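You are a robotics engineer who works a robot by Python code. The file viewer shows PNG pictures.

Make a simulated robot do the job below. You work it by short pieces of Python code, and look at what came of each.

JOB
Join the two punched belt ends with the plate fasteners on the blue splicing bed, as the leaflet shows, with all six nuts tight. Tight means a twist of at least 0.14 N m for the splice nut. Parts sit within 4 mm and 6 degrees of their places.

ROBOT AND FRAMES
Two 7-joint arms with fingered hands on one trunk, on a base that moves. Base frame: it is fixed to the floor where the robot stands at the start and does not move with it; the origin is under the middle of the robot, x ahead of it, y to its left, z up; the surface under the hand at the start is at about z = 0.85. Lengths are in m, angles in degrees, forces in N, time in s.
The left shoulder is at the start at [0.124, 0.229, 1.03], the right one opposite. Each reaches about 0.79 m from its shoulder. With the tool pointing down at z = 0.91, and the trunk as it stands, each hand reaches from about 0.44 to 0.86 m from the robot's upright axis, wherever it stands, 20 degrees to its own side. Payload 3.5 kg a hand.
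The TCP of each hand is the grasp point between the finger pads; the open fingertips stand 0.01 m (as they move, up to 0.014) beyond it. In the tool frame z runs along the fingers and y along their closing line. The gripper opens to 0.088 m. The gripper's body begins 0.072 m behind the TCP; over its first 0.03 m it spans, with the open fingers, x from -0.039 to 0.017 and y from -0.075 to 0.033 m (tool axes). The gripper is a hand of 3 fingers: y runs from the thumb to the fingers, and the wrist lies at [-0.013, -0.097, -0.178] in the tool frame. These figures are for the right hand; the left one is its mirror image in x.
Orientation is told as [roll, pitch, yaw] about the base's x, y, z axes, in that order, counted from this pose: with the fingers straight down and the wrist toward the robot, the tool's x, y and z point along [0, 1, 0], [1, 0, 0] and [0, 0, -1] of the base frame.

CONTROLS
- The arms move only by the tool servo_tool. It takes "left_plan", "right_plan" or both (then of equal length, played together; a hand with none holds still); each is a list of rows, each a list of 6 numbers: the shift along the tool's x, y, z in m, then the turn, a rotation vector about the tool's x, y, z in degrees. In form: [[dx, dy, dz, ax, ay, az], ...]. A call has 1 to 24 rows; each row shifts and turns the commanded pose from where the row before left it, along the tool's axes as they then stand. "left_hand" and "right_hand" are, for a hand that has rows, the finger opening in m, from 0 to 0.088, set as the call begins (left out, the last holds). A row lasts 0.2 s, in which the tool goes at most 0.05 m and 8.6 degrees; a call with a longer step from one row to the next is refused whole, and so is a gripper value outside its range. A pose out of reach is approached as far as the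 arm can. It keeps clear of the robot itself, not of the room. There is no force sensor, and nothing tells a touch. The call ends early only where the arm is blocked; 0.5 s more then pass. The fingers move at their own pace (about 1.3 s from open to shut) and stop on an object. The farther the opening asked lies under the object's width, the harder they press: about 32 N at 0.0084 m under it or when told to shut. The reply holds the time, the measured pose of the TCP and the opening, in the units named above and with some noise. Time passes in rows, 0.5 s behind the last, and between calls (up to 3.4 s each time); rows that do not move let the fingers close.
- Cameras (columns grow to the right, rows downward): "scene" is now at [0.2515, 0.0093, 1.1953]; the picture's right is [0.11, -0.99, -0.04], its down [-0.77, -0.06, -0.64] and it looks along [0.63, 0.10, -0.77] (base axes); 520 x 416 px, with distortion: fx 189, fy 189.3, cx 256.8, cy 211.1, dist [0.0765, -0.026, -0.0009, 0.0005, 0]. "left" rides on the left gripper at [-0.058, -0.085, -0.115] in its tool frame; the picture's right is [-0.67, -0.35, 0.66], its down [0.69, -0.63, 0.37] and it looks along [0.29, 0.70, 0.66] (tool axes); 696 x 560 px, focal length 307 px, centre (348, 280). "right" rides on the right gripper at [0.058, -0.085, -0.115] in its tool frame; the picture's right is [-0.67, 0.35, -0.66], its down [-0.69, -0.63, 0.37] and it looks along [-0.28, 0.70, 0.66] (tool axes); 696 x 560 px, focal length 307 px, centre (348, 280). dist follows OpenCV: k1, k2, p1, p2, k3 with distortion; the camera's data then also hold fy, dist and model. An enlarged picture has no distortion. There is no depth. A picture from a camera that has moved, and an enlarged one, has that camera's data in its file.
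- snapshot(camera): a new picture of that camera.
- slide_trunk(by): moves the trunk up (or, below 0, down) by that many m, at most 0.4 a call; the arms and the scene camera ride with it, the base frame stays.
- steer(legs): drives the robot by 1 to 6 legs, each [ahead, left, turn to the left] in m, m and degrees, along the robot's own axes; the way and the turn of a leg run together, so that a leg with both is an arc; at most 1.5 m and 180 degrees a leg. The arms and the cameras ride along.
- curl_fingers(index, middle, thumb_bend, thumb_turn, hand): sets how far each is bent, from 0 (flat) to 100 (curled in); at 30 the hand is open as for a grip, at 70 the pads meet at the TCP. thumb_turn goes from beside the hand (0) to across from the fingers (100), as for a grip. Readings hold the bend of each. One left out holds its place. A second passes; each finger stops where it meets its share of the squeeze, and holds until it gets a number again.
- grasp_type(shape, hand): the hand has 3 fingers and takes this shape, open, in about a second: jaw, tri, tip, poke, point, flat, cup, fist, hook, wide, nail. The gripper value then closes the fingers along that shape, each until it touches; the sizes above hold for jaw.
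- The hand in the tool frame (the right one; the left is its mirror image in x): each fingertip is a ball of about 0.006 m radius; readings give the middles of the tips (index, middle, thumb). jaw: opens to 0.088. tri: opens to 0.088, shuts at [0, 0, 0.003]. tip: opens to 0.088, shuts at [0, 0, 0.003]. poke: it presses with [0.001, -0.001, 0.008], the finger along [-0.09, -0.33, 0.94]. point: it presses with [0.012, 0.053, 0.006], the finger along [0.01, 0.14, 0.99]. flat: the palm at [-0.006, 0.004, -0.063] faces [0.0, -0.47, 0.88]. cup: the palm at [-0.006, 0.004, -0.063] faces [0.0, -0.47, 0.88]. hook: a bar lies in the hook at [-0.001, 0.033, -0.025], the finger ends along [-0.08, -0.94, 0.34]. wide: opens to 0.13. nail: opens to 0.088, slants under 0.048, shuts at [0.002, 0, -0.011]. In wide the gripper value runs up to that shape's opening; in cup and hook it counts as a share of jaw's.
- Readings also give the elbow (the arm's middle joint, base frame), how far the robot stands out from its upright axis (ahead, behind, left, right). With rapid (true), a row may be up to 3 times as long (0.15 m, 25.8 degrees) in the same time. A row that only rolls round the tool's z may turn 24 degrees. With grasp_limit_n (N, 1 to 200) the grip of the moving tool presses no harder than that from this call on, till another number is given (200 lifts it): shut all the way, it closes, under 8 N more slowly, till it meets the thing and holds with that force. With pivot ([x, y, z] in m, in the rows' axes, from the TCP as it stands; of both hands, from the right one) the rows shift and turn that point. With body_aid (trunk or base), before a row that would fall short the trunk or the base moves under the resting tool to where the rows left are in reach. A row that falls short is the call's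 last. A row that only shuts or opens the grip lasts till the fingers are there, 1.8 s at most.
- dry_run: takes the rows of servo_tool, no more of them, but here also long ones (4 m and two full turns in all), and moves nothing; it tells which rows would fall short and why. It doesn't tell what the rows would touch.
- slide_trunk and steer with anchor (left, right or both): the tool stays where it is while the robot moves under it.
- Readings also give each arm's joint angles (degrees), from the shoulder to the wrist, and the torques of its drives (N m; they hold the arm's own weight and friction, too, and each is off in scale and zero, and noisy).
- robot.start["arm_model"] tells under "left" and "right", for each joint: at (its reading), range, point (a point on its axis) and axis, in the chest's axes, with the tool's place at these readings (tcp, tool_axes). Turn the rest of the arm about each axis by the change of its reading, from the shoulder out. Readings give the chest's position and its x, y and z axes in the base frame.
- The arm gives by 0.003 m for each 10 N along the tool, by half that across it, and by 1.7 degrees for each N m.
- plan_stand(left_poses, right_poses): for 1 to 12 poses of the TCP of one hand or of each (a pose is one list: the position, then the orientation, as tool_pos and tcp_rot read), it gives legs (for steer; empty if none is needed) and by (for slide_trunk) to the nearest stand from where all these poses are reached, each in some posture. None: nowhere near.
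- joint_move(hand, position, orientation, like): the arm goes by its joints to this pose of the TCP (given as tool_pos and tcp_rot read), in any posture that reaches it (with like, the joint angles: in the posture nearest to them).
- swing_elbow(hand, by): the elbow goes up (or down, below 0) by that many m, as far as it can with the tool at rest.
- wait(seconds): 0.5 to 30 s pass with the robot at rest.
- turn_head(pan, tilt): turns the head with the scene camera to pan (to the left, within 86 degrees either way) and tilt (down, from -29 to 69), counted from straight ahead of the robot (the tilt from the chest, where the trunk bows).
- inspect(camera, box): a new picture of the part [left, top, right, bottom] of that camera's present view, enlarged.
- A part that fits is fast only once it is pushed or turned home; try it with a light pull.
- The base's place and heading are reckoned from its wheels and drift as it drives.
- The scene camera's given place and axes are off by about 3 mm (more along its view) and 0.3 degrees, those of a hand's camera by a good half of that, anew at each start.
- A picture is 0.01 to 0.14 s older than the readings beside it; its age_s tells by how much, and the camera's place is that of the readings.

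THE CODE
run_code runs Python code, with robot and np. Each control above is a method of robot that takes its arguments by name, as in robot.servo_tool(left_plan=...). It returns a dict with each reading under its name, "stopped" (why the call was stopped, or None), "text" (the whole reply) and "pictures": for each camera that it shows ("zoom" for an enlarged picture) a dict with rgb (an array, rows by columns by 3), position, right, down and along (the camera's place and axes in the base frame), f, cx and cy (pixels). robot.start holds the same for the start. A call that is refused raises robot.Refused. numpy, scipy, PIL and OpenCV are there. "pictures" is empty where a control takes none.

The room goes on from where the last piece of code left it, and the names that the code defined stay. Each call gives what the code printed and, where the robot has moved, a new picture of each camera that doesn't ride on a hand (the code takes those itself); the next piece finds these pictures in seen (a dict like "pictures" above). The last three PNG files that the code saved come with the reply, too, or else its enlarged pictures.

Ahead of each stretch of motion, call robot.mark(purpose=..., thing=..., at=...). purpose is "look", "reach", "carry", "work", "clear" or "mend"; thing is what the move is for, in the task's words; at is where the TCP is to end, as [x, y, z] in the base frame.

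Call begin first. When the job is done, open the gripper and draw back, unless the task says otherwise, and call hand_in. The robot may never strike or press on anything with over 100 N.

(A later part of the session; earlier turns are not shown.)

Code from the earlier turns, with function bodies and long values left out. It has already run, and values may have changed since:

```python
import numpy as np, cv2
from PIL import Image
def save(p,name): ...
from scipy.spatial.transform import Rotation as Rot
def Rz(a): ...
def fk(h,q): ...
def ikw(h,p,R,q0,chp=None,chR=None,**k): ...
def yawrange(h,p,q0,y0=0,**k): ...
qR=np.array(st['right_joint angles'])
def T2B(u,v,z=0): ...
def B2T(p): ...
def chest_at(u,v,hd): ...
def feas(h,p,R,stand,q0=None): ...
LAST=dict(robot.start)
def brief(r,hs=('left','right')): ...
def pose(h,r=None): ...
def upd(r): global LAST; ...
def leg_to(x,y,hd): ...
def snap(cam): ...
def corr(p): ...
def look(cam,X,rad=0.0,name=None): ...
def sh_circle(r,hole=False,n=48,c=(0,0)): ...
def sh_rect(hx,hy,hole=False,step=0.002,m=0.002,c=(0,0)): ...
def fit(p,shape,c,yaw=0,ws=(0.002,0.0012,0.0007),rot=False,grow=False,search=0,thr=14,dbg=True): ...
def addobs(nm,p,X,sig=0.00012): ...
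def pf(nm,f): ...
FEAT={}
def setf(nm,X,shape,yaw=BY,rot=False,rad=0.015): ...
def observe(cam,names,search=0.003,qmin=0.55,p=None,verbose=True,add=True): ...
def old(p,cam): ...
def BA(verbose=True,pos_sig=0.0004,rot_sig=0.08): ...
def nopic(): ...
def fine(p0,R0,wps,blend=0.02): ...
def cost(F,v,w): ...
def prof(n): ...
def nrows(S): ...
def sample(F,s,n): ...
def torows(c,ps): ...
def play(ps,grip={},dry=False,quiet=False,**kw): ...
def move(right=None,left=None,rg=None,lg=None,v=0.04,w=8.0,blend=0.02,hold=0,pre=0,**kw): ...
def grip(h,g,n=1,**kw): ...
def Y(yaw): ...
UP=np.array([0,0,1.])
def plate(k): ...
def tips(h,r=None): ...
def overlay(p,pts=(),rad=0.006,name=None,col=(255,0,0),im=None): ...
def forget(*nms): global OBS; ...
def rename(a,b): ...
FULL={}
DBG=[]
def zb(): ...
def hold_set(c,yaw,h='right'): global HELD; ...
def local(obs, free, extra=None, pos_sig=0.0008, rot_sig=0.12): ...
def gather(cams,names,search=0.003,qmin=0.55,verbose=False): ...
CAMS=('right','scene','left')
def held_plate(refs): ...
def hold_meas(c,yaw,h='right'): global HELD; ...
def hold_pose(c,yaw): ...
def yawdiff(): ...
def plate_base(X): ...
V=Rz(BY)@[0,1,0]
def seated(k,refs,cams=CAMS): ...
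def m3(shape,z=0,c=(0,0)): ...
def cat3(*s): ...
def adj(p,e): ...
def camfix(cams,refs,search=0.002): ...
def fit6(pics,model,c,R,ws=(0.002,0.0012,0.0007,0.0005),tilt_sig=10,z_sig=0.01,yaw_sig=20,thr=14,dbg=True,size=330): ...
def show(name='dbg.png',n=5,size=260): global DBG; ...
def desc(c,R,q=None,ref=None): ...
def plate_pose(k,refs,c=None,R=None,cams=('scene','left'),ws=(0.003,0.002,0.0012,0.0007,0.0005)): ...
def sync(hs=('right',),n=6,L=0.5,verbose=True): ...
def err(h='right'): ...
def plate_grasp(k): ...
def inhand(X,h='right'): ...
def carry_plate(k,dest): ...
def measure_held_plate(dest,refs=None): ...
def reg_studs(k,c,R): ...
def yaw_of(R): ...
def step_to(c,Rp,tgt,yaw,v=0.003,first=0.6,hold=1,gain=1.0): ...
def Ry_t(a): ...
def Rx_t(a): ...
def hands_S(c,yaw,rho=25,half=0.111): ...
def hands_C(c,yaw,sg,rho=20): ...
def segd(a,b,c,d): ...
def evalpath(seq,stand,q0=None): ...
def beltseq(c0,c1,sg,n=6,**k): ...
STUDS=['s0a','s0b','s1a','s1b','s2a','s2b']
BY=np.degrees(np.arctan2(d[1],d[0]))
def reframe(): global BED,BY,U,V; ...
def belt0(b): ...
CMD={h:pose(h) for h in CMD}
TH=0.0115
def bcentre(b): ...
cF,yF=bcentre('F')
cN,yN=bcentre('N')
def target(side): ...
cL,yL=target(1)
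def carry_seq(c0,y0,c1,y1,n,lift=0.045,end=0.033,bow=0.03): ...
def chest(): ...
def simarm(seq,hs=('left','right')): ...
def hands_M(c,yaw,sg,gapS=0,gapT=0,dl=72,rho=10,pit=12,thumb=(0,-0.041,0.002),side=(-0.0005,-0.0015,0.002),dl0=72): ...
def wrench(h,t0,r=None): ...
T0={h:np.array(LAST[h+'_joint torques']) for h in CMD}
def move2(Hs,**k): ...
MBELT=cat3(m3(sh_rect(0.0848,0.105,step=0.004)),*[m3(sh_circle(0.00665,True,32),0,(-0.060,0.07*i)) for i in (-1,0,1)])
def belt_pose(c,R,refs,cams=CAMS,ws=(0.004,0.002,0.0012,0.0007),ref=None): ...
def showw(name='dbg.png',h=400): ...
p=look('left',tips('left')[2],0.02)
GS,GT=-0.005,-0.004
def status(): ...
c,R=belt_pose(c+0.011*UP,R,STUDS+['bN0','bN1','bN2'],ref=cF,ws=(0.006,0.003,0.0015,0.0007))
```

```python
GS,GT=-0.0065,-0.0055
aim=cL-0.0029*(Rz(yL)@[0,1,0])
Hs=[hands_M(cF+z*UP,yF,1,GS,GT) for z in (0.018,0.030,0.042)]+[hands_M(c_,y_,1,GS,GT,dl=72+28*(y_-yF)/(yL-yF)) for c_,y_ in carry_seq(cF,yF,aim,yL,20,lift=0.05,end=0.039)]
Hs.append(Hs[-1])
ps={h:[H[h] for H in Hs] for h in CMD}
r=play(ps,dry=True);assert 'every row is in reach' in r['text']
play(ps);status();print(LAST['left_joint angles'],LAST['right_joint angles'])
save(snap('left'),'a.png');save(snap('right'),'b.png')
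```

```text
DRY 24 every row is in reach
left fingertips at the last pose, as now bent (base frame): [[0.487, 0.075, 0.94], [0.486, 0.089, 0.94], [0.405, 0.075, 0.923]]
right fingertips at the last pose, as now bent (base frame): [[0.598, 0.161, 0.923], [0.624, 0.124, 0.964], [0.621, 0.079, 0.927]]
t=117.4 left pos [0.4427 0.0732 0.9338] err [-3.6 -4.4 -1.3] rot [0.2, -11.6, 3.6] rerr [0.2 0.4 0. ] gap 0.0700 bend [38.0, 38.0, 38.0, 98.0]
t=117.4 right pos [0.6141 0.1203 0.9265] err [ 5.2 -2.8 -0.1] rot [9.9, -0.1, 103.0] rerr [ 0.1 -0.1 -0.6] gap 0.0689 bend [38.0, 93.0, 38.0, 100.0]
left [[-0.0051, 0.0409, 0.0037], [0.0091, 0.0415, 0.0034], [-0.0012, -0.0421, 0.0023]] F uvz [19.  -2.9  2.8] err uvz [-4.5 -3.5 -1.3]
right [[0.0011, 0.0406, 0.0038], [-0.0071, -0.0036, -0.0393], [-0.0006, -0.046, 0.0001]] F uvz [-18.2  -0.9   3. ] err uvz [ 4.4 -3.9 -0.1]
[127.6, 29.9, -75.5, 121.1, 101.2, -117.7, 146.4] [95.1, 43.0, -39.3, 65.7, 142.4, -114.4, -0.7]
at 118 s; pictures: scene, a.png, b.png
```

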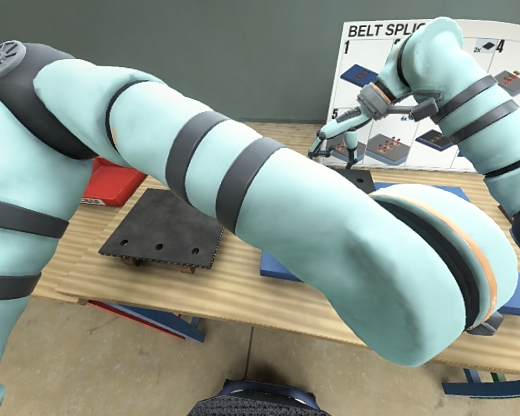

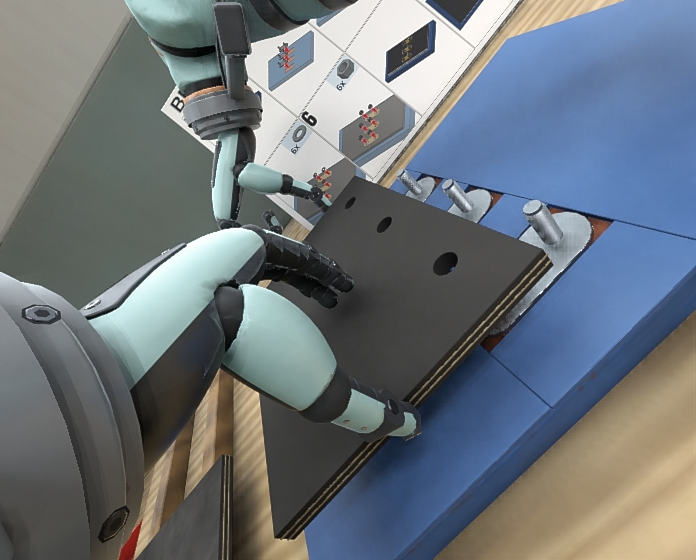

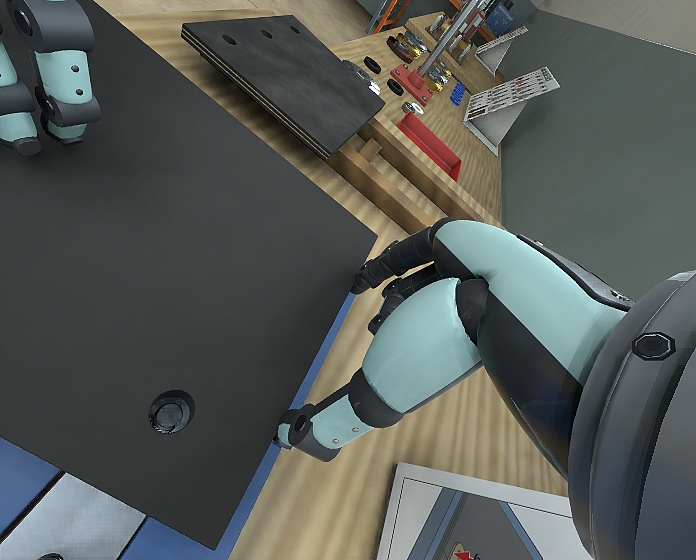

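```python
for n in STUDS:FEAT[n]['qmin']=0.6
c,R=belt_pose(cL+0.036*UP+0.003*(-V),Rz(yL),['s0b','s1b','s2b','s2a','bN0','bN1','bN2'],cams=('left','right'),ref=cL,ws=(0.006,0.003,0.0015,0.0007));showw(h=500)
def hole_err(c,R,side):
    s='a' if side>0 else 'b';Hh=np.array([c+R@[-0.06,0.07*i,0] for i in (-1,0,1)])
    for k in range(3):
        S=FEAT['s%d%s'%(k,s)]['X'];h=Hh[np.linalg.norm(Hh-S,axis=1).argmin()];print(k,'hole-stud uvz',(Rz(-BY)@(h-TH*R[:,2]-S)*1e3).round(2))
hole_err(c,R,1)
look('right',FEAT['s2a']['X'],0.012,'a.png');look('left',FEAT['s0a']['X']+0.01*UP,0.04,'b.png');
```

```text
refs [('s0b', 'l'), ('s1b', 'l'), ('s2b', 'l'), ('s2a', 'r'), ('bN0', 'r'), ('bN1', 'r'), ('bN2', 'r')] [] {'l': [0.1, 0.8, -0.3], 'r': [-0.3, 0.4, -0.3]}
c [0.5058 0.0947 0.9269] uvz mm [-0.68 -1.81 35.85] roll/pitch/yaw [-0.24 -0.25 89.78] {'l0': 0.44, 'l1': 0.27, 'l2': 0.5, 'r3': 0.35, 'r4': 0.35}
0 hole-stud uvz [-1.2  -1.32  7.41]
1 hole-stud uvz [-1.38 -1.42  7.7 ]
2 hole-stud uvz [-0.9  -2.56  7.99]
at 123 s; pictures: dbg.png, a.png, b.png
```

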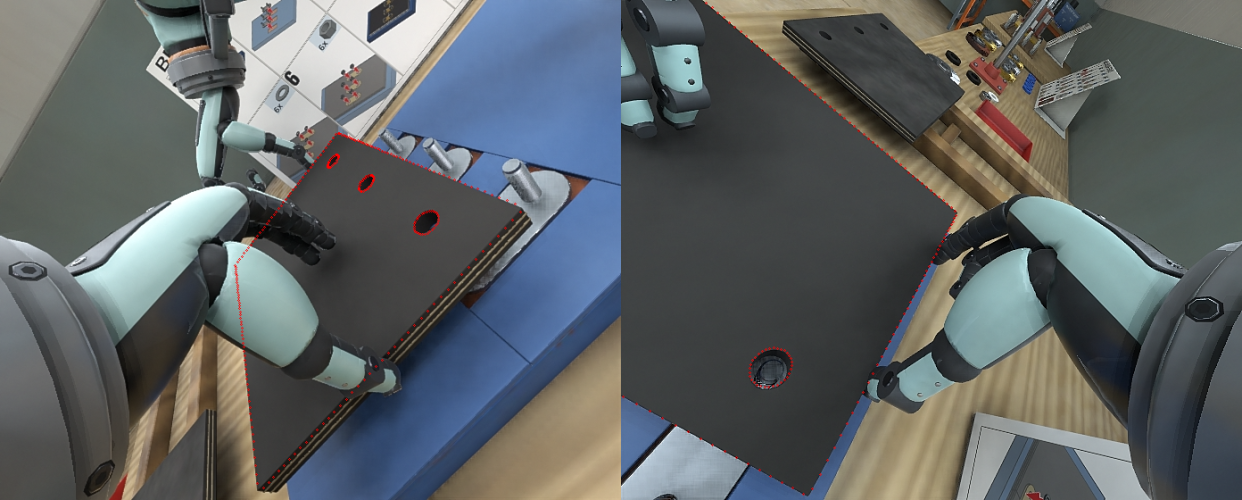

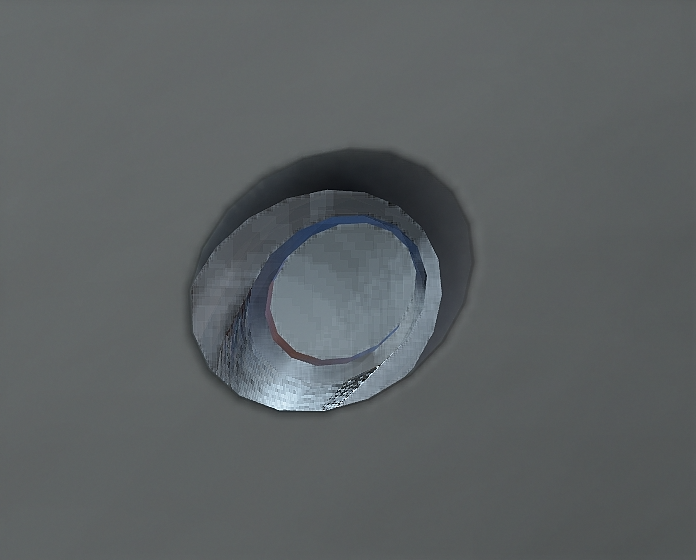

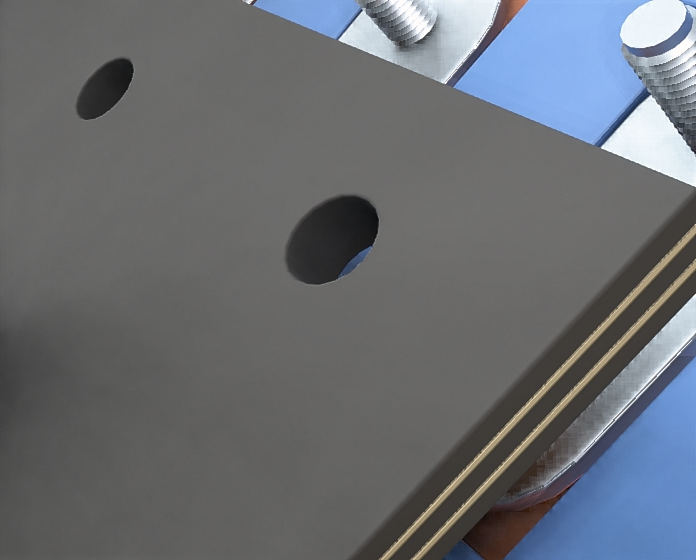

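```python
def belt_adjust(c,R,ct,yt,level=True,v=0.004,first=0.5,hold=2):
    dR=Rz(yt)@R.T if level else Rz(yt-yaw_of(R));W={}
    for h in CMD:
        p,Q=CMD[h];pn=ct+dR@(p-c);W[h]=[(pn+UP*(p[2]-pn[2])*first,dR@Q),(pn,dR@Q)]
    move(right=W['right'],left=W['left'],v=v,blend=0.001,hold=hold)
HZ=FEAT['s1a']['X'][2]-zb();print(HZ)
t1=cL+0.0004*V+(HZ+0.002)*UP
belt_adjust(c,R,t1,yL);status()
REFL=['s0b','s1b','s2b','s2a','bN0','bN1','bN2']
c,R=belt_pose(t1,Rz(yL),REFL,cams=('left','right'),ref=cL,ws=(0.003,0.0015,0.0007));DBG.clear();hole_err(c,R,1)
look('right',FEAT['s2a']['X'],0.012,'a.png');
```

```text
0.0278882598944461
t=126.2 right pos [0.6117 0.1237 0.9197] err [ 2.9 -2.6 -0.5] rot [10.3, 0.1, 103.3] rerr [ 0.1  0.1 -0.8] gap 0.0680 bend [39.0, 93.0, 38.0, 100.0]
t=126.2 left pos [0.4418 0.0751 0.9285] err [-4.8 -4.3 -0.9] rot [-0.3, -11.5, 4.2] rerr [-0.   0.3  0. ] gap 0.0712 bend [38.0, 38.0, 37.0, 99.0]
left [[-0.0051, 0.0409, 0.0037], [0.0091, 0.0415, 0.0034], [0.001, -0.0418, 0.0037]] F uvz [19.2 -2.7  2.5] err uvz [-5.7 -3.1 -0.9]
right [[0.0, 0.0404, 0.0039], [-0.0071, -0.0036, -0.0393], [0.0003, -0.0465, -0.0002]] F uvz [-18.4  -1.1   3.2] err uvz [ 2.2 -3.2 -0.5]
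refs [('s0b', 'l'), ('s1b', 'l'), ('s2b', 'l'), ('s2a', 'r'), ('bN0', 'r'), ('bN1', 'r'), ('bN2', 'r')] [] {'l': [0.3, -0.5, 0.1], 'r': [0.1, 0.6, -0.1]}
c [0.5061 0.0971 0.9208] uvz mm [ 0.2   0.39 29.7 ] roll/pitch/yaw [ 0.11 -0.36 90.17] {'l0': 0.43, 'l1': 0.25, 'l2': 0.56, 'r3': 0.37, 'r4': 0.34}
0 hole-stud uvz [0.01 0.44 1.58]
1 hole-stud uvz [-0.17  0.8   1.43]
2 hole-stud uvz [0.31 0.14 1.29]
at 128 s; pictures: scene, a.png
```

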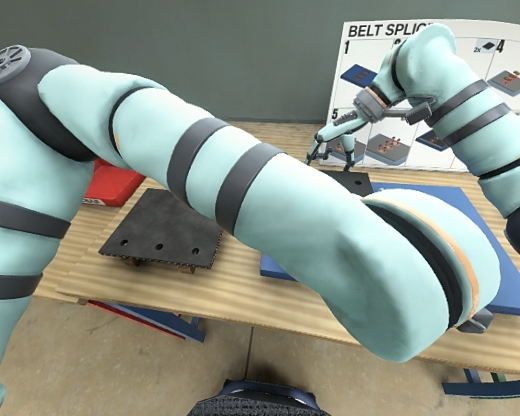

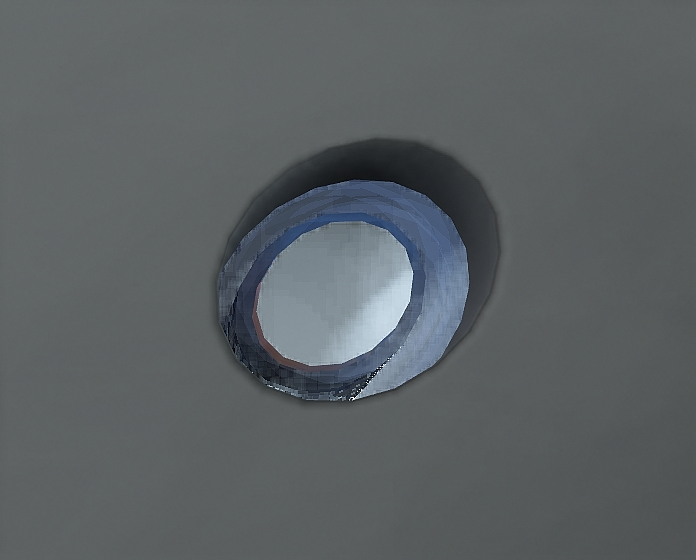

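```python
def both_shift(d,v=0.005,hold=1,**k): move(right=[(CMD['right'][0]+d,CMD['right'][1])],left=[(CMD['left'][0]+d,CMD['left'][1])],v=v,hold=hold,**k)
both_shift(-0.012*UP,v=0.004);status()
c,R=belt_pose(c-0.012*UP,R,REFL,cams=('left','right'),ref=cL,ws=(0.003,0.0015,0.0007));DBG.clear();hole_err(c,R,1)
assert abs(c[2]-cL[2]-0.0177)<0.002 and R[2,2]>0.9997
both_shift((cL[2]+0.0005-c[2])*UP,v=0.005,hold=2);status()
c,R=belt_pose(cL+0.001*UP,R,REFL+['s0a','s1a'],cams=('left','right'),ref=cL,ws=(0.003,0.0015,0.0007));showw(h=450);hole_err(c,R,1)
```

```text
t=132.0 right pos [0.613  0.1233 0.9075] err [ 4.2 -3.  -0.7] rot [10.2, 0.0, 103.4] rerr [ 0.2  0.  -0.7] gap 0.0689 bend [39.0, 93.0, 38.0, 100.0]
t=132.0 left pos [0.4424 0.0745 0.9171] err [-4.2 -4.9 -0.3] rot [-0.3, -11.5, 4.2] rerr [-0.   0.3  0. ] gap 0.0711 bend [38.0, 38.0, 37.0, 99.0]
left [[-0.0051, 0.0409, 0.0037], [0.0091, 0.0415, 0.0034], [-0.0001, -0.0427, 0.0012]] F uvz [19.6 -2.9  2.7] err uvz [-5.2 -3.8 -0.3]
right [[0.0001, 0.0382, 0.0042], [-0.0071, -0.0036, -0.0393], [0.0003, -0.0465, -0.0002]] F uvz [-18.8  -0.7   2.8] err uvz [ 3.4 -3.9 -0.7]
refs [('s0b', 'l'), ('s1b', 'l'), ('s2b', 'l'), ('s2a', 'l'), ('s2a', 'r'), ('bN0', 'r'), ('bN1', 'r'), ('bN2', 'r')] [] {'l': [0.1, 0.3, 0.6], 'r': [0.4, 0.3, 0.1]}
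c [0.5055 0.0969 0.9082] uvz mm [-0.46  0.38 17.12] roll/pitch/yaw [ 0.07 -0.41 90.32] {'l0': 0.4, 'l1': 0.29, 'l2': 0.5, 'r3': 0.37, 'r4': 0.37}
0 hole-stud uvz [ -0.48   0.25 -11.1 ]
1 hole-stud uvz [ -0.66   0.81 -11.19]
2 hole-stud uvz [ -0.18   0.33 -11.28]
t=135.9 right pos [0.6125 0.1245 0.8911] err [ 3.7 -1.8 -0.5] rot [10.0, 0.3, 103.8] rerr [ 0.  -0.3 -0.3] gap 0.0687 bend [38.0, 93.0, 38.0, 100.0]
t=135.9 left pos [0.4431 0.0757 0.8989] err [-3.5 -3.7 -1.9] rot [-0.3, -11.4, 4.2] rerr [-0.   0.4  0. ] gap 0.0714 bend [38.0, 38.0, 37.0, 99.0]
left [[-0.0051, 0.0409, 0.0037], [0.0091, 0.0415, 0.0034], [0.0004, -0.0415, 0.0028]] F uvz [18.9 -2.2  2. ] err uvz [-4.3 -2.8 -1.9]
right [[0.0011, 0.04, 0.0037], [-0.0071, -0.0036, -0.0393], [0.0003, -0.0465, -0.0002]] F uvz [-18.2  -0.5   2.7] err uvz [ 3.2 -2.6 -0.5]
refs [('s0b', 'l'), ('s1b', 'l'), ('s2b', 'l'), ('s2a', 'l'), ('s0a', 'l'), ('s1a', 'l'), ('s2a', 'r'), ('bN2', 'r')] [] {'l': [-0.0, 0.4, -0.0], 'r': [0.1, 0.5, 0.2]}
c [0.5061 0.0974 0.8924] uvz mm [0.26 0.74 1.31] roll/pitch/yaw [ 0.19 -0.08 90.65] {'l0': 0.38, 'l1': 0.26, 'l2': 0.51, 'r3': 0.34, 'r4': 0.36}
0 hole-stud uvz [  0.55   0.15 -26.42]
1 hole-stud uvz [  0.37   1.11 -26.66]
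2 hole-stud uvz [  0.85   1.03 -26.9 ]
at 138 s; pictures: scene, dbg.png
```

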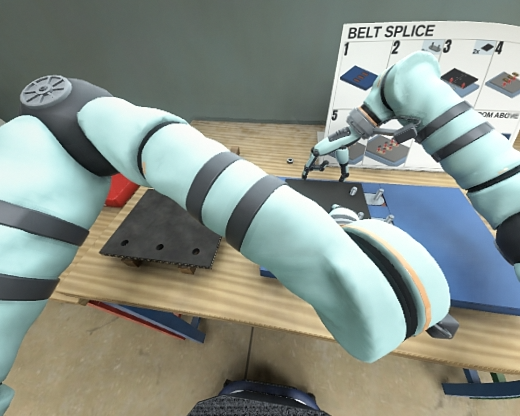

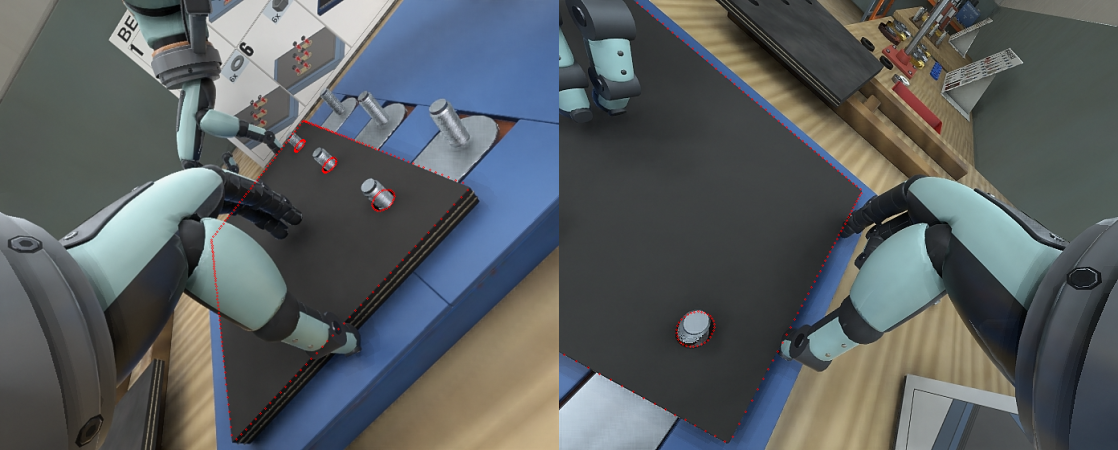

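```python
cR,yR=target(-1)
for s in [(-0.53,0.0,-5),(-0.53,0.0,-10),(-0.52,-0.03,-6),(-0.55,-0.03,-5),(-0.55,0.03,-5)]:
    chp,chR=chest_at(*s)
    yr=[yawrange('right',T2B(u,v,0.905),qR,y0=BY+s[2]+30,chp=chp,chR=chR) for u,v in ((-0.07,0.025),(-0.07,-0.025),(0.07,0.025))]
    print(s,evalpath([hands_M(cR,yR,-1,dl=100)],s),[None if a is None else (round(a[0]-BY),round(a[1]-BY)) for a in yr],[round(feas('right',T2B(u,v,0.87),Y(BY+y),s)[0]*1e3) for u,v,y in ((0.063,-0.53,0),(-0.014,-0.55,0),(-0.14,-0.55,0),(-0.088,-0.246,0),(-0.088,-0.246,30),(-0.144,-0.42,0))])
pre=hands_M(cN,yN,-1,0.007,0.007)
a=Rz(yL)@[0,1,0]
rel={'left':(CMD['left'][0]+0.012*a,CMD['left'][1]),'right':(CMD['right'][0]-0.012*a,CMD['right'][1])}
def up(H,z): return {h:(H[h][0]+z*UP,H[h][1]) for h in H}
move2([rel,up(rel,0.06),up(pre,0.07),pre],dry=True)
simarm([up(rel,0.06),up(pre,0.07),up(pre,0.07),up(pre,0.07),pre])
```

```text
(-0.53, 0.0, -5) (0, np.float64(0.26), 5, np.float64(1.0)) [(-65, 145), (-65, 135), (-75, 115)] [0, 0, 0, 3, 0, 0]
(-0.53, 0.0, -10) (0, np.float64(0.29), 10, np.float64(0.98)) [(-60, 140), (-70, 140), (-60, 100)] [0, 0, 0, 0, 0, 0]
(-0.52, -0.03, -6) (0, np.float64(0.28), 8, np.float64(0.98)) [(-56, 154), (-66, 144), (-66, 114)] [0, 0, 0, 8, 0, 5]
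(-0.55, -0.03, -5) (0, np.float64(0.23), 12, np.float64(1.01)) [(-65, 145), (-65, 145), (-55, 105)] [0, 0, 0, 0, 0, 0]
(-0.55, 0.03, -5) (14, np.float64(0.24), 7, np.float64(0.97)) [(-65, 145), (-75, 135), (-75, 115)] [0, 0, 0, 0, 0, 0]
DRY 16 every row is in reach
left fingertips at the last pose, as now bent (base frame): [[0.402, 0.501, 0.881], [0.399, 0.514, 0.878], [0.319, 0.486, 0.881]]
right fingertips at the last pose, as now bent (base frame): [[0.419, 0.348, 0.896], [0.424, 0.295, 0.929], [0.413, 0.263, 0.882]]
1  l e0 elbow uv [-0.41  0.67] z 1.13 q [ 81 121 -52 127 119 -59  53] r e0 elbow uv [-0.06 -0.07] z 0.98 q [ 98  26 -44 103  93 -88  48]
4  l e0 elbow uv [-0.4   0.67] z 1.12 q [ 75 119 -60 131 102 -46  56] r e0 elbow uv [-0.08 -0.08] z 0.93 q [ 88  25 -48 106  83 -83  45]
at 140 s; pictures: scene
```

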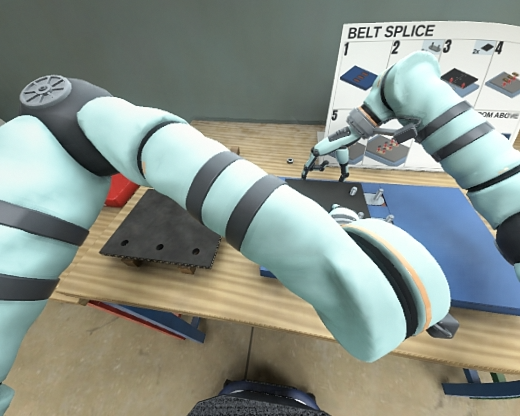

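```python
print(B2T(LAST['right_elbow']),LAST['right_elbow'],LAST['right_joint angles'])
def manifold(h,H,q0,chp=None,chR=None,step=4,n=60):
    if chp is None: chp,chR=chest()
    q,e=ikw(h,*H,q0,chp,chR,it=80);out=[]
    for sg in (-1,1):
        qq=q.copy();prev=None
        for i in range(n):
            pp,_,P,X=fk(h,qq);J=np.vstack([np.cross(X,pp-P).T,X.T]);nv=np.linalg.svd(J)[2][-1]
            if prev is None:
                dz=(chR@np.cross(X[:3],P[3]-P[:3]).T@nv[:3])[2];nv=nv*np.sign(dz)*sg
            elif nv@prev<0:nv=-nv
            prev=nv;q2,e=ikw(h,*H,qq+step*nv,chp,chR,it=8)
            if e>1e-3 or np.abs(q2-qq).max()<0.5:break
            qq=q2;out.append((sg*(i+1),chp+chR@fk(h,qq)[2][3],qq.copy()))
    return sorted(out,key=lambda x:x[0])
for dl,pit in ((72,12),(55,12)):
    H=hands_M(cN,yN,-1,0.007,0.007,dl=dl,pit=pit,dl0=dl)
    m=manifold('right',H['right'],[88,25,-48,106,83,-83,45])
    print(dl,pit)
    for i,el,q in m[::6]+m[-1:]:print(i,B2T(el).round(2),el[2].round(3),q.round())
```

```text
[-0.0782 -0.1585] [0.4859, -0.1585, 0.9764] [91.4, 41.2, -39.2, 65.8, 138.8, -112.2, -4.2]
72 12
-21 [-0.2   0.08] 0.812 [  66.  -20.  -10.  105.   70. -133.   31.]
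-15 [-0.15  0.03] 0.82 [  70.   -5.  -20.  105.   77. -121.   38.]
-9 [-0.11 -0.02] 0.851 [  76.    8.  -31.  105.   81. -106.   42.]
-3 [-0.08 -0.06] 0.899 [ 84.  20. -42. 106.  83. -91.  44.]
4 [-0.07 -0.09] 0.967 [ 95.  30. -56. 106.  84. -73.  46.]
10 [-0.06 -0.11] 1.029 [106.  36. -70. 107.  84. -58.  48.]
16 [-0.07 -0.1 ] 1.089 [119.  39. -84. 107.  84. -43.  50.]
22 [-0.09 -0.09] 1.143 [131.  39. -98. 107.  82. -29.  53.]
28 [-0.11 -0.06] 1.188 [ 142.   36. -112.  107.   77.  -15.   60.]
34 [-0.13 -0.04] 1.21 [ 148.   33. -119.  107.   63.   -7.   75.]
40 [-0.14 -0.04] 1.218 [ 150.   31. -122.  107.   47.   -5.   91.]
46 [-0.14 -0.03] 1.221 [ 151.   31. -123.  106.   30.   -4.  109.]
52 [-0.14 -0.03] 1.224 [ 152.   30. -124.  106.   14.   -3.  126.]
58 [-0.15 -0.03] 1.226 [ 153.   30. -125.  106.   -3.   -3.  143.]
60 [-0.15 -0.03] 1.226 [ 153.   30. -125.  106.   -9.   -3.  149.]
55 12
-21 [-0.21  0.08] 0.806 [  64.  -19.  -15.  108.   55. -130.   42.]
-15 [-0.16  0.03] 0.817 [  69.   -5.  -24.  108.   65. -124.   53.]
-9 [-0.11 -0.02] 0.853 [  77.    8.  -34.  109.   70. -112.   61.]
-3 [-0.08 -0.06] 0.907 [ 86.  20. -45. 109.  74. -99.  67.]
4 [-0.06 -0.09] 0.981 [ 98.  30. -60. 110.  75. -82.  73.]
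10 [-0.06 -0.1 ] 1.046 [110.  35. -74. 110.  74. -68.  77.]
16 [-0.08 -0.09] 1.108 [123.  38. -88. 110.  72. -55.  82.]
22 [-0.1  -0.07] 1.162 [ 135.   37. -101.  110.   68.  -42.   89.]
28 [-0.13 -0.05] 1.204 [ 146.   33. -113.  110.   61.  -30.   99.]
34 [-0.15 -0.02] 1.23 [ 154.   29. -122.  110.   49.  -22.  114.]
40 [-0.17 -0.  ] 1.243 [ 159.   25. -128.  110.   35.  -17.  130.]
46 [-0.18  0.01] 1.251 [ 162.   22. -132.  110.   20.  -15.  148.]
52 [-0.2   0.02] 1.256 [ 165.   20. -135.  109.    4.  -14.  166.]
53 [-0.2   0.03] 1.256 [ 165.   19. -135.  109.    2.  -14.  169.]
at 140 s; pictures: none, as the robot has not moved
```

```python
robot.mark(purpose='clear',thing='first belt end',at=up(rel,0.06)['right'][0].tolist())
move2([rel],v=0.005)
move2([up(rel,0.06)],v=0.025)
robot.mark(purpose='reach',thing='second belt end',at=pre['right'][0].tolist())
r=upd(robot.swing_elbow(hand='right',by=0.07));print(r['right_elbow'],r['stopped'])
r=upd(robot.grasp_type(shape='jaw',hand='right'));r=upd(robot.grasp_type(shape='tip',hand='left'));brief(r)
sync(('right','left'),4)
c,R=belt_pose(cL+0.0005*UP,Rz(yL),REFL+['s0a','s1a'],cams=('left','right'),ref=cL,ws=(0.003,0.0015,0.0007));showw(h=400);hole_err(c,R,1)
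def lerpH(A,B,n): return [{h:(A[h][0]+(B[h][0]-A[h][0])*t,Rot.from_rotvec(Rot.from_matrix(B[h][1]@A[h][1].T).as_rotvec()*t).as_matrix()@A[h][1]) for h in A} for t in np.linspace(0,1,n+1)[1:]]
simarm(lerpH(CMD,up(pre,0.06),8)+lerpH(up(pre,0.06),pre,3))
```

```text
t=142.3 right pos [0.6205 0.1289 0.8923] err [ 0.  -0.2  0.7] rot [10.2, 0.1, 104.3] rerr [ 0.2 -0.   0.2] gap 0.0879 bend [30.0, 93.0, 30.0, 97.0]
t=142.3 left pos [0.4336 0.0753 0.9017] err [-1.3 -1.3  0.9] rot [-0.4, -11.8, 4.1] rerr [-0.1 -0.  -0.1] gap 0.0699 bend [38.0, 38.0, 38.0, 98.0]
t=143.6 right pos [0.6201 0.1297 0.9517] err [-0.4  0.6  0.1] rot [10.3, 0.1, 104.4] rerr [0.1 0.1 0.3] gap 0.0879 bend [30.0, 93.0, 30.0, 97.0]
t=143.6 left pos [0.4339 0.0775 0.9601] err [-1.   0.9 -0.7] rot [-0.1, -11.8, 4.2] rerr [0.2 0.  0.1] gap 0.0698 bend [38.0, 38.0, 38.0, 98.0]
[0.484, -0.157, 1.0825] None
t=146.5 stopped=None
 left pos [0.4347, 0.0771, 0.96] rot [-0.3, -11.8, 4.2] gap 0.0881 bend [30.0, 92.0, 30.0, 97.0] q [131.3, 32.1, -73.3, 121.3, 106.2, -118.0, 146.1]
 right pos [0.6196, 0.1297, 0.9521] rot [10.2, 0.1, 104.4] gap 0.0882 bend [30.0, 30.0, 30.0, 97.0] q [113.9, 48.4, -73.7, 58.0, 163.2, -100.4, -17.6]
sync right true-my [-0.05  0.02 -0.11] [-0.01  0.01  0.06] reading-true [-0.81  0.54  0.64] [ 0.16 -0.02  0.22] rms 0.30
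sync left true-my [-0.38 -0.42  0.1 ] [ 0.03 -0.02 -0.02] reading-true [ 0.13  0.92 -0.85] [-0.04  0.01  0.04] rms 0.40
refs [('s0b', 'l'), ('s1b', 'l'), ('s2b', 'l'), ('s2a', 'l'), ('s0a', 'l'), ('s1a', 'l'), ('s2a', 'r'), ('bN0', 'r'), ('bN1', 'r'), ('bN2', 'r')] [] {'l': [-0.5, 0.0, -0.6], 'r': [0.1, -0.4, -0.3]}
c [0.5073 0.0981 0.892 ] uvz mm [1.58 1.12 0.92] roll/pitch/yaw [ 0.11  0.17 90.17] {'l0': 0.35, 'l1': 0.29, 'l2': 0.4, 'r3': 0.3, 'r4': 0.38}
0 hole-stud uvz [  1.39   1.06 -26.64]
1 hole-stud uvz [  1.22   1.43 -26.78]
2 hole-stud uvz [  1.7    0.77 -26.92]
1  l e0 elbow uv [-0.14  0.51] z 1.15 q [ 128   55  -75  136  103 -106  137] r e0 elbow uv [-0.07 -0.15] z 1.00 q [  97   42  -41   76  135 -102    6]
4  l e2 elbow uv [-0.18  0.6 ] z 0.93 q [  69   58   -8  140  127 -148  126] r e0 elbow uv [-0.07 -0.13] z 0.99 q [ 96  38 -43  95 115 -87  24]
7  l e0 elbow uv [-0.35  0.69] z 0.97 q [  25   84   25  124  117 -102   72] r e0 elbow uv [-0.06 -0.08] z 0.99 q [101  30 -50 104  93 -81  48]
10  l e0 elbow uv [-0.36  0.69] z 0.93 q [ 20  76  23 128 106 -98  69] r e0 elbow uv [-0.07 -0.09] z 0.95 q [ 93  29 -53 107  84 -77  46]
at 146 s; pictures: scene, dbg.png
```

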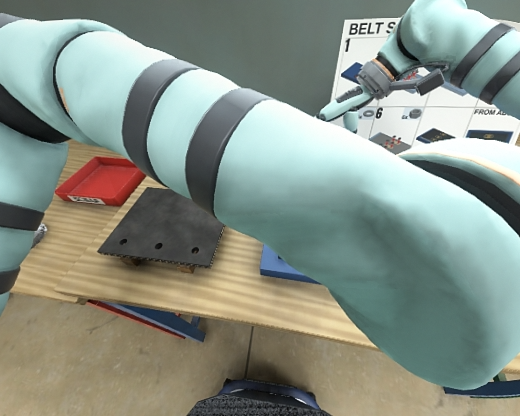

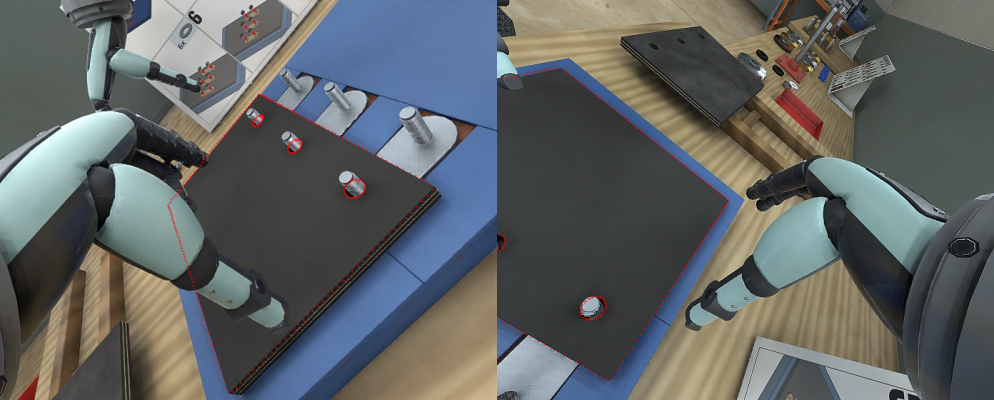

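```python
TH=0.012;CL_rest=(c,R);cR,yR=target(-1)
pre=hands_M(cN,yN,-1,0.007,0.007)
move2([up(pre,0.055)],rg=0.070,v=0.035,w=7,hold=1)
for h in CMD:print(h,B2T(LAST[h+'_elbow']),LAST[h+'_elbow'][2],LAST[h+'_joint angles'],LAST[h+'_fingertips'])
c,R=belt_pose(cN,Rz(yN),STUDS,ref=cN);showw(h=350)
```

```text
t=150.6 right pos [0.417  0.307  0.9445] err [ 0.2 -0.4 -1.9] rot [0.0, -12.1, 85.5] rerr [ 0.1 -0.   0.2] gap 0.0724 bend [38.0, 38.0, 37.0, 98.0]
t=150.6 left pos [0.362  0.4971 0.9376] err [ 0.9  0.4 -0.2] rot [-9.9, -0.3, 13.2] rerr [ 0.2 -0.3 -0.1] gap 0.0881 bend [30.0, 93.0, 30.0, 97.0]
left [-0.4127  0.6665] 1.1269 [80.6, 121.6, -53.4, 128.5, 116.5, -56.3, 53.0] [[-0.0002, 0.0494, 0.002], [0.0075, -0.0029, -0.0385], [-0.0001, -0.0502, 0.0021]]
right [-0.078  -0.1077] 1.1023 [120.6, 40.8, -76.0, 105.9, 95.5, -51.2, 45.9] [[0.005, 0.041, 0.004], [-0.0091, 0.0409, 0.0031], [-0.0001, -0.0408, 0.0028]]
refs [('s0a', 's'), ('s0b', 's'), ('s1a', 's'), ('s1b', 's'), ('s2a', 's'), ('s2b', 's')] [('s0a', 'scene', 0.3)] {'s': [-0.5, -0.2, -0.6]}
c [0.3865 0.3816 0.8862] uvz mm [-0.19 -0.05 -0.23] roll/pitch/yaw [-0.02  0.3   0.02] {'r0': 0.27, 'r1': 0.49, 'r2': 0.53, 's3': 0.18, 's4': 0.14, 's5': 0.29, 'l6': 0.06, 'l7': 0.24}
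at 151 s; pictures: scene, dbg.png
```

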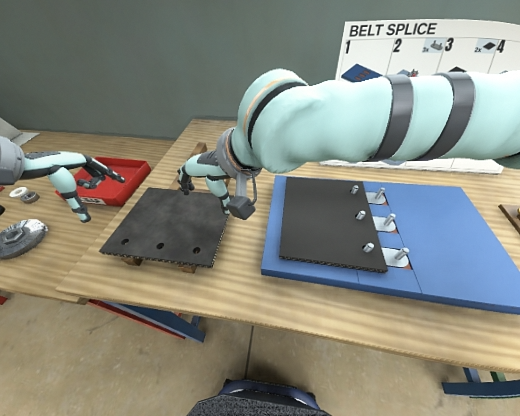

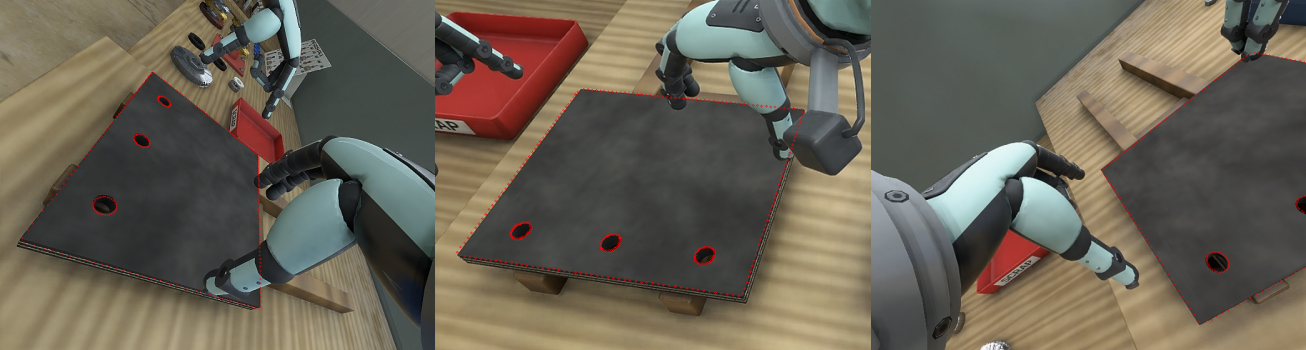

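```python
move2([pre],v=0.02,hold=1)
T0={h:np.array(LAST[h+'_joint torques']) for h in CMD}
GS,GT=-0.0045,-0.007
move2([hands_M(cN,yN,-1,GS,GT)],v=0.005,hold=4);status()
robot.mark(purpose='carry',thing='second belt end',at=hands_M(cR,yR,-1,dl=100)['right'][0].tolist())
move2([hands_M(cN+0.014*UP,yN,-1,GS,GT)],v=0.006,hold=1);status()
c,R=belt_pose(cN+0.011*UP,Rz(yN),STUDS,ref=cN,ws=(0.006,0.003,0.0015,0.0007));showw(h=350)
```

```text
t=151.9 right pos [0.4173 0.3067 0.8907] err [ 0.5 -0.7 -0.7] rot [0.0, -12.1, 85.6] rerr [ 0.1 -0.   0.3] gap 0.0724 bend [38.0, 38.0, 37.0, 98.0]
t=151.9 left pos [0.3598 0.4955 0.8809] err [-1.3 -1.2 -1.9] rot [-9.9, -0.3, 13.2] rerr [ 0.2 -0.3 -0.1] gap 0.0881 bend [30.0, 93.0, 30.0, 97.0]
t=154.0 right pos [0.4153 0.3193 0.8921] err [ 1.7 -1.7  0.7] rot [-0.2, -11.7, 85.7] rerr [-0.3 -0.2  0.4] gap 0.0706 bend [38.0, 38.0, 38.0, 99.0]
t=154.0 left pos [0.3637 0.4866 0.8835] err [-0.   1.1  0.7] rot [-9.7, -0.2, 13.4] rerr [ 0.3 -0.1  0.1] gap 0.0802 bend [30.0, 93.0, 36.0, 99.0]
left [[0.0007, 0.0483, 0.0019], [0.0075, -0.0029, -0.0385], [0.0027, -0.0512, 0.0007]] F uvz [-3.2 -8.8  1.9] err uvz [0.2 1.  0.7]
right [[0.005, 0.041, 0.004], [-0.0091, 0.0409, 0.0031], [-0.0012, -0.0449, 0.0026]] F uvz [0.8 7.6 2.4] err uvz [ 1.2 -2.   0.7]
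t=155.5 right pos [0.414  0.3185 0.9053] err [ 0.4 -2.5 -0.1] rot [-0.1, -11.8, 85.4] rerr [-0.2 -0.1  0.1] gap 0.0704 bend [38.0, 38.0, 41.0, 98.0]
t=155.5 left pos [0.3637 0.4881 0.8964] err [-0.   2.6 -0.4] rot [-9.7, -0.1, 13.4] rerr [ 0.3 -0.   0.1] gap 0.0810 bend [29.0, 93.0, 36.0, 100.0]
left [[0.0007, 0.0509, 0.0006], [0.0075, -0.0029, -0.0385], [0.0023, -0.0481, -0.0003]] F uvz [ -0.3 -12.2   2.4] err uvz [ 0.6  2.5 -0.4]
right [[0.005, 0.041, 0.004], [-0.0091, 0.0409, 0.0031], [0.0011, -0.0434, 0.002]] F uvz [0.8 7.9 4.9] err uvz [-0.2 -2.5 -0.1]
refs [('s0a', 's'), ('s0b', 's'), ('s1a', 's'), ('s1b', 's'), ('s2b', 's')] [('s0a', 'scene', 0.28)] {'s': [-0.9, -0.3, -0.3]}
c [0.3864 0.3839 0.8988] uvz mm [ 0.19  2.23 12.44] roll/pitch/yaw [-0.23  0.2  -0.52] {'r0': 0.1, 'r1': 0.33, 'r2': 0.37, 's3': 0.19, 's4': 0.21, 's5': 0.4, 'l6': 0.31, 'l7': 0.37}
at 159 s; pictures: scene, dbg.png
```

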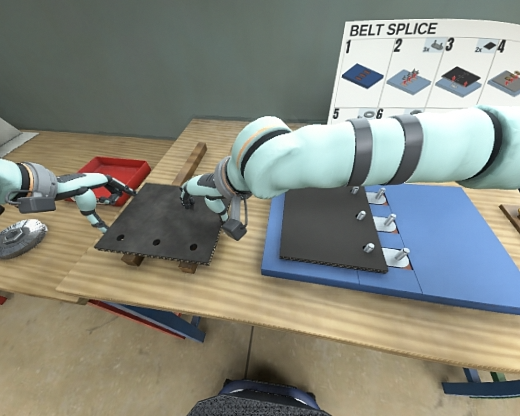

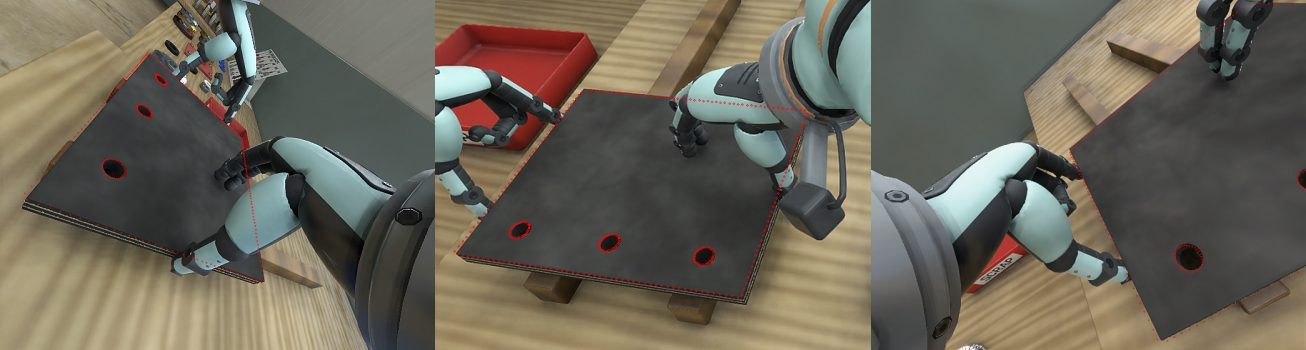

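```python
GS,GT=-0.0058,-0.0082
move2([hands_M(cN+0.06*UP,yN,-1,GS,GT)],v=0.015,hold=1);status()
c,R=belt_pose(c+0.046*UP,R,STUDS,ref=cN,ws=(0.006,0.003,0.0015,0.0007));DBG.clear()
assert c[2]>0.94
x0,y0,h0=LAST['robot x, y, heading'];cb=Rz(-h0)@(cN+0.06*UP-[x0,y0,0]);yb=yN-h0;offs=Rz(-yN)@(c-cN-0.06*UP);dyaw=yaw_of(R)-yN;print(offs,dyaw)
tg=T2B(-0.535,0.0);lg=leg_to(tg[0],tg[1],BY-8);print(lg)
r=upd(robot.steer(legs=[lg]));brief(r);print(r['robot x, y, heading'],r['left_elbow'],r['right_elbow'])
STAND=3
x0,y0,h1=LAST['robot x, y, heading'];cNow=Rz(h1)@cb+[x0,y0,0];yNow=yb+h1
CMD=hands_M(cNow,yNow,-1,GS,GT);sync(('right','left'),6);status()
```

```text
t=162.3 right pos [0.4141 0.3201 0.9499] err [ 0.7 -2.1 -1.5] rot [-0.2, -11.7, 85.4] rerr [-0.3 -0.2  0.1] gap 0.0709 bend [38.0, 38.0, 40.0, 99.0]
t=162.3 left pos [0.3637 0.4881 0.9405] err [-0.3  3.8 -2.3] rot [-9.5, -0.2, 13.7] rerr [ 0.5 -0.1  0.4] gap 0.0804 bend [28.0, 93.0, 37.0, 100.0]
left [[0.0007, 0.0509, 0.0006], [0.0075, -0.0029, -0.0385], [0.0024, -0.0455, 0.0001]] F uvz [ -1.2 -13.9   2.6] err uvz [ 0.6  3.8 -2.3]
right [[0.005, 0.041, 0.004], [-0.0091, 0.0409, 0.0031], [-0.0012, -0.0449, 0.0017]] F uvz [1.6 9.8 4.6] err uvz [ 0.2 -2.2 -1.5]
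refs [('s0a', 's'), ('s0b', 's'), ('s1a', 's'), ('s1b', 's'), ('s2a', 's'), ('s2b', 's')] [('s0a', 'scene', 0.32)] {'s': [-0.7, -0.2, -0.7]}
c [0.3875 0.384  0.9438] uvz mm [ 1.32  2.05 57.37] roll/pitch/yaw [ 0.2  -1.07 -0.99] {'r0': 0.31, 'r1': 0.66, 'r2': 0.68, 's3': 0.14, 's4': 0.12, 's5': 0.3, 'l6': 0.35, 'l7': 0.37}
[ 0.0013  0.0021 -0.0026] -0.9574289318116822
[-0.019510403757460014, -0.15049168956905615, -10.780177369015309]
t=167.3 stopped=None
 left pos [0.4485, 0.2591, 0.9424] rot [-9.8, 0.0, 2.9] gap 0.0805 bend [28.0, 93.0, 37.0, 100.0] q [79.2, 120.7, -49.9, 129.3, 116.1, -58.5, 57.0]
 right pos [0.4676, 0.0845, 0.9499] rot [0.0, -11.8, 74.7] gap 0.0721 bend [38.0, 38.0, 39.0, 98.0] q [121.2, 38.3, -75.3, 103.5, 96.2, -52.6, 46.3]
[0.0061, -0.1126, 5.3] [0.0828, 0.4125, 1.1259] [0.4474, -0.3375, 1.1032]
sync right true-my [-1.79  1.51  0.6 ] [ 0.05 -0.01  0.  ] reading-true [ 0.89 -1.63 -2.09] [-0.24  0.06  0.21] rms 0.29
sync left true-my [-1.79  1.63 -0.14] [0.03 0.01 0.03] reading-true [-0.12  4.39 -0.25] [ 0.17 -0.    0.39] rms 0.43
left [[0.0007, 0.0509, 0.0006], [0.0075, -0.0029, -0.0385], [0.0029, -0.0462, 0.0009]] F uvz [ -5.1 -13.8   2.9] err uvz [ 0.9  4.3 -0.2]
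right [[0.005, 0.041, 0.004], [-0.0091, 0.0409, 0.0031], [0.0003, -0.0436, 0.0022]] F uvz [3.6 9.5 5. ] err uvz [ 0.5 -1.8 -2.1]
at 167 s; pictures: scene, 1055_zoom.png, 1056_zoom.png, 1057_zoom.png
```

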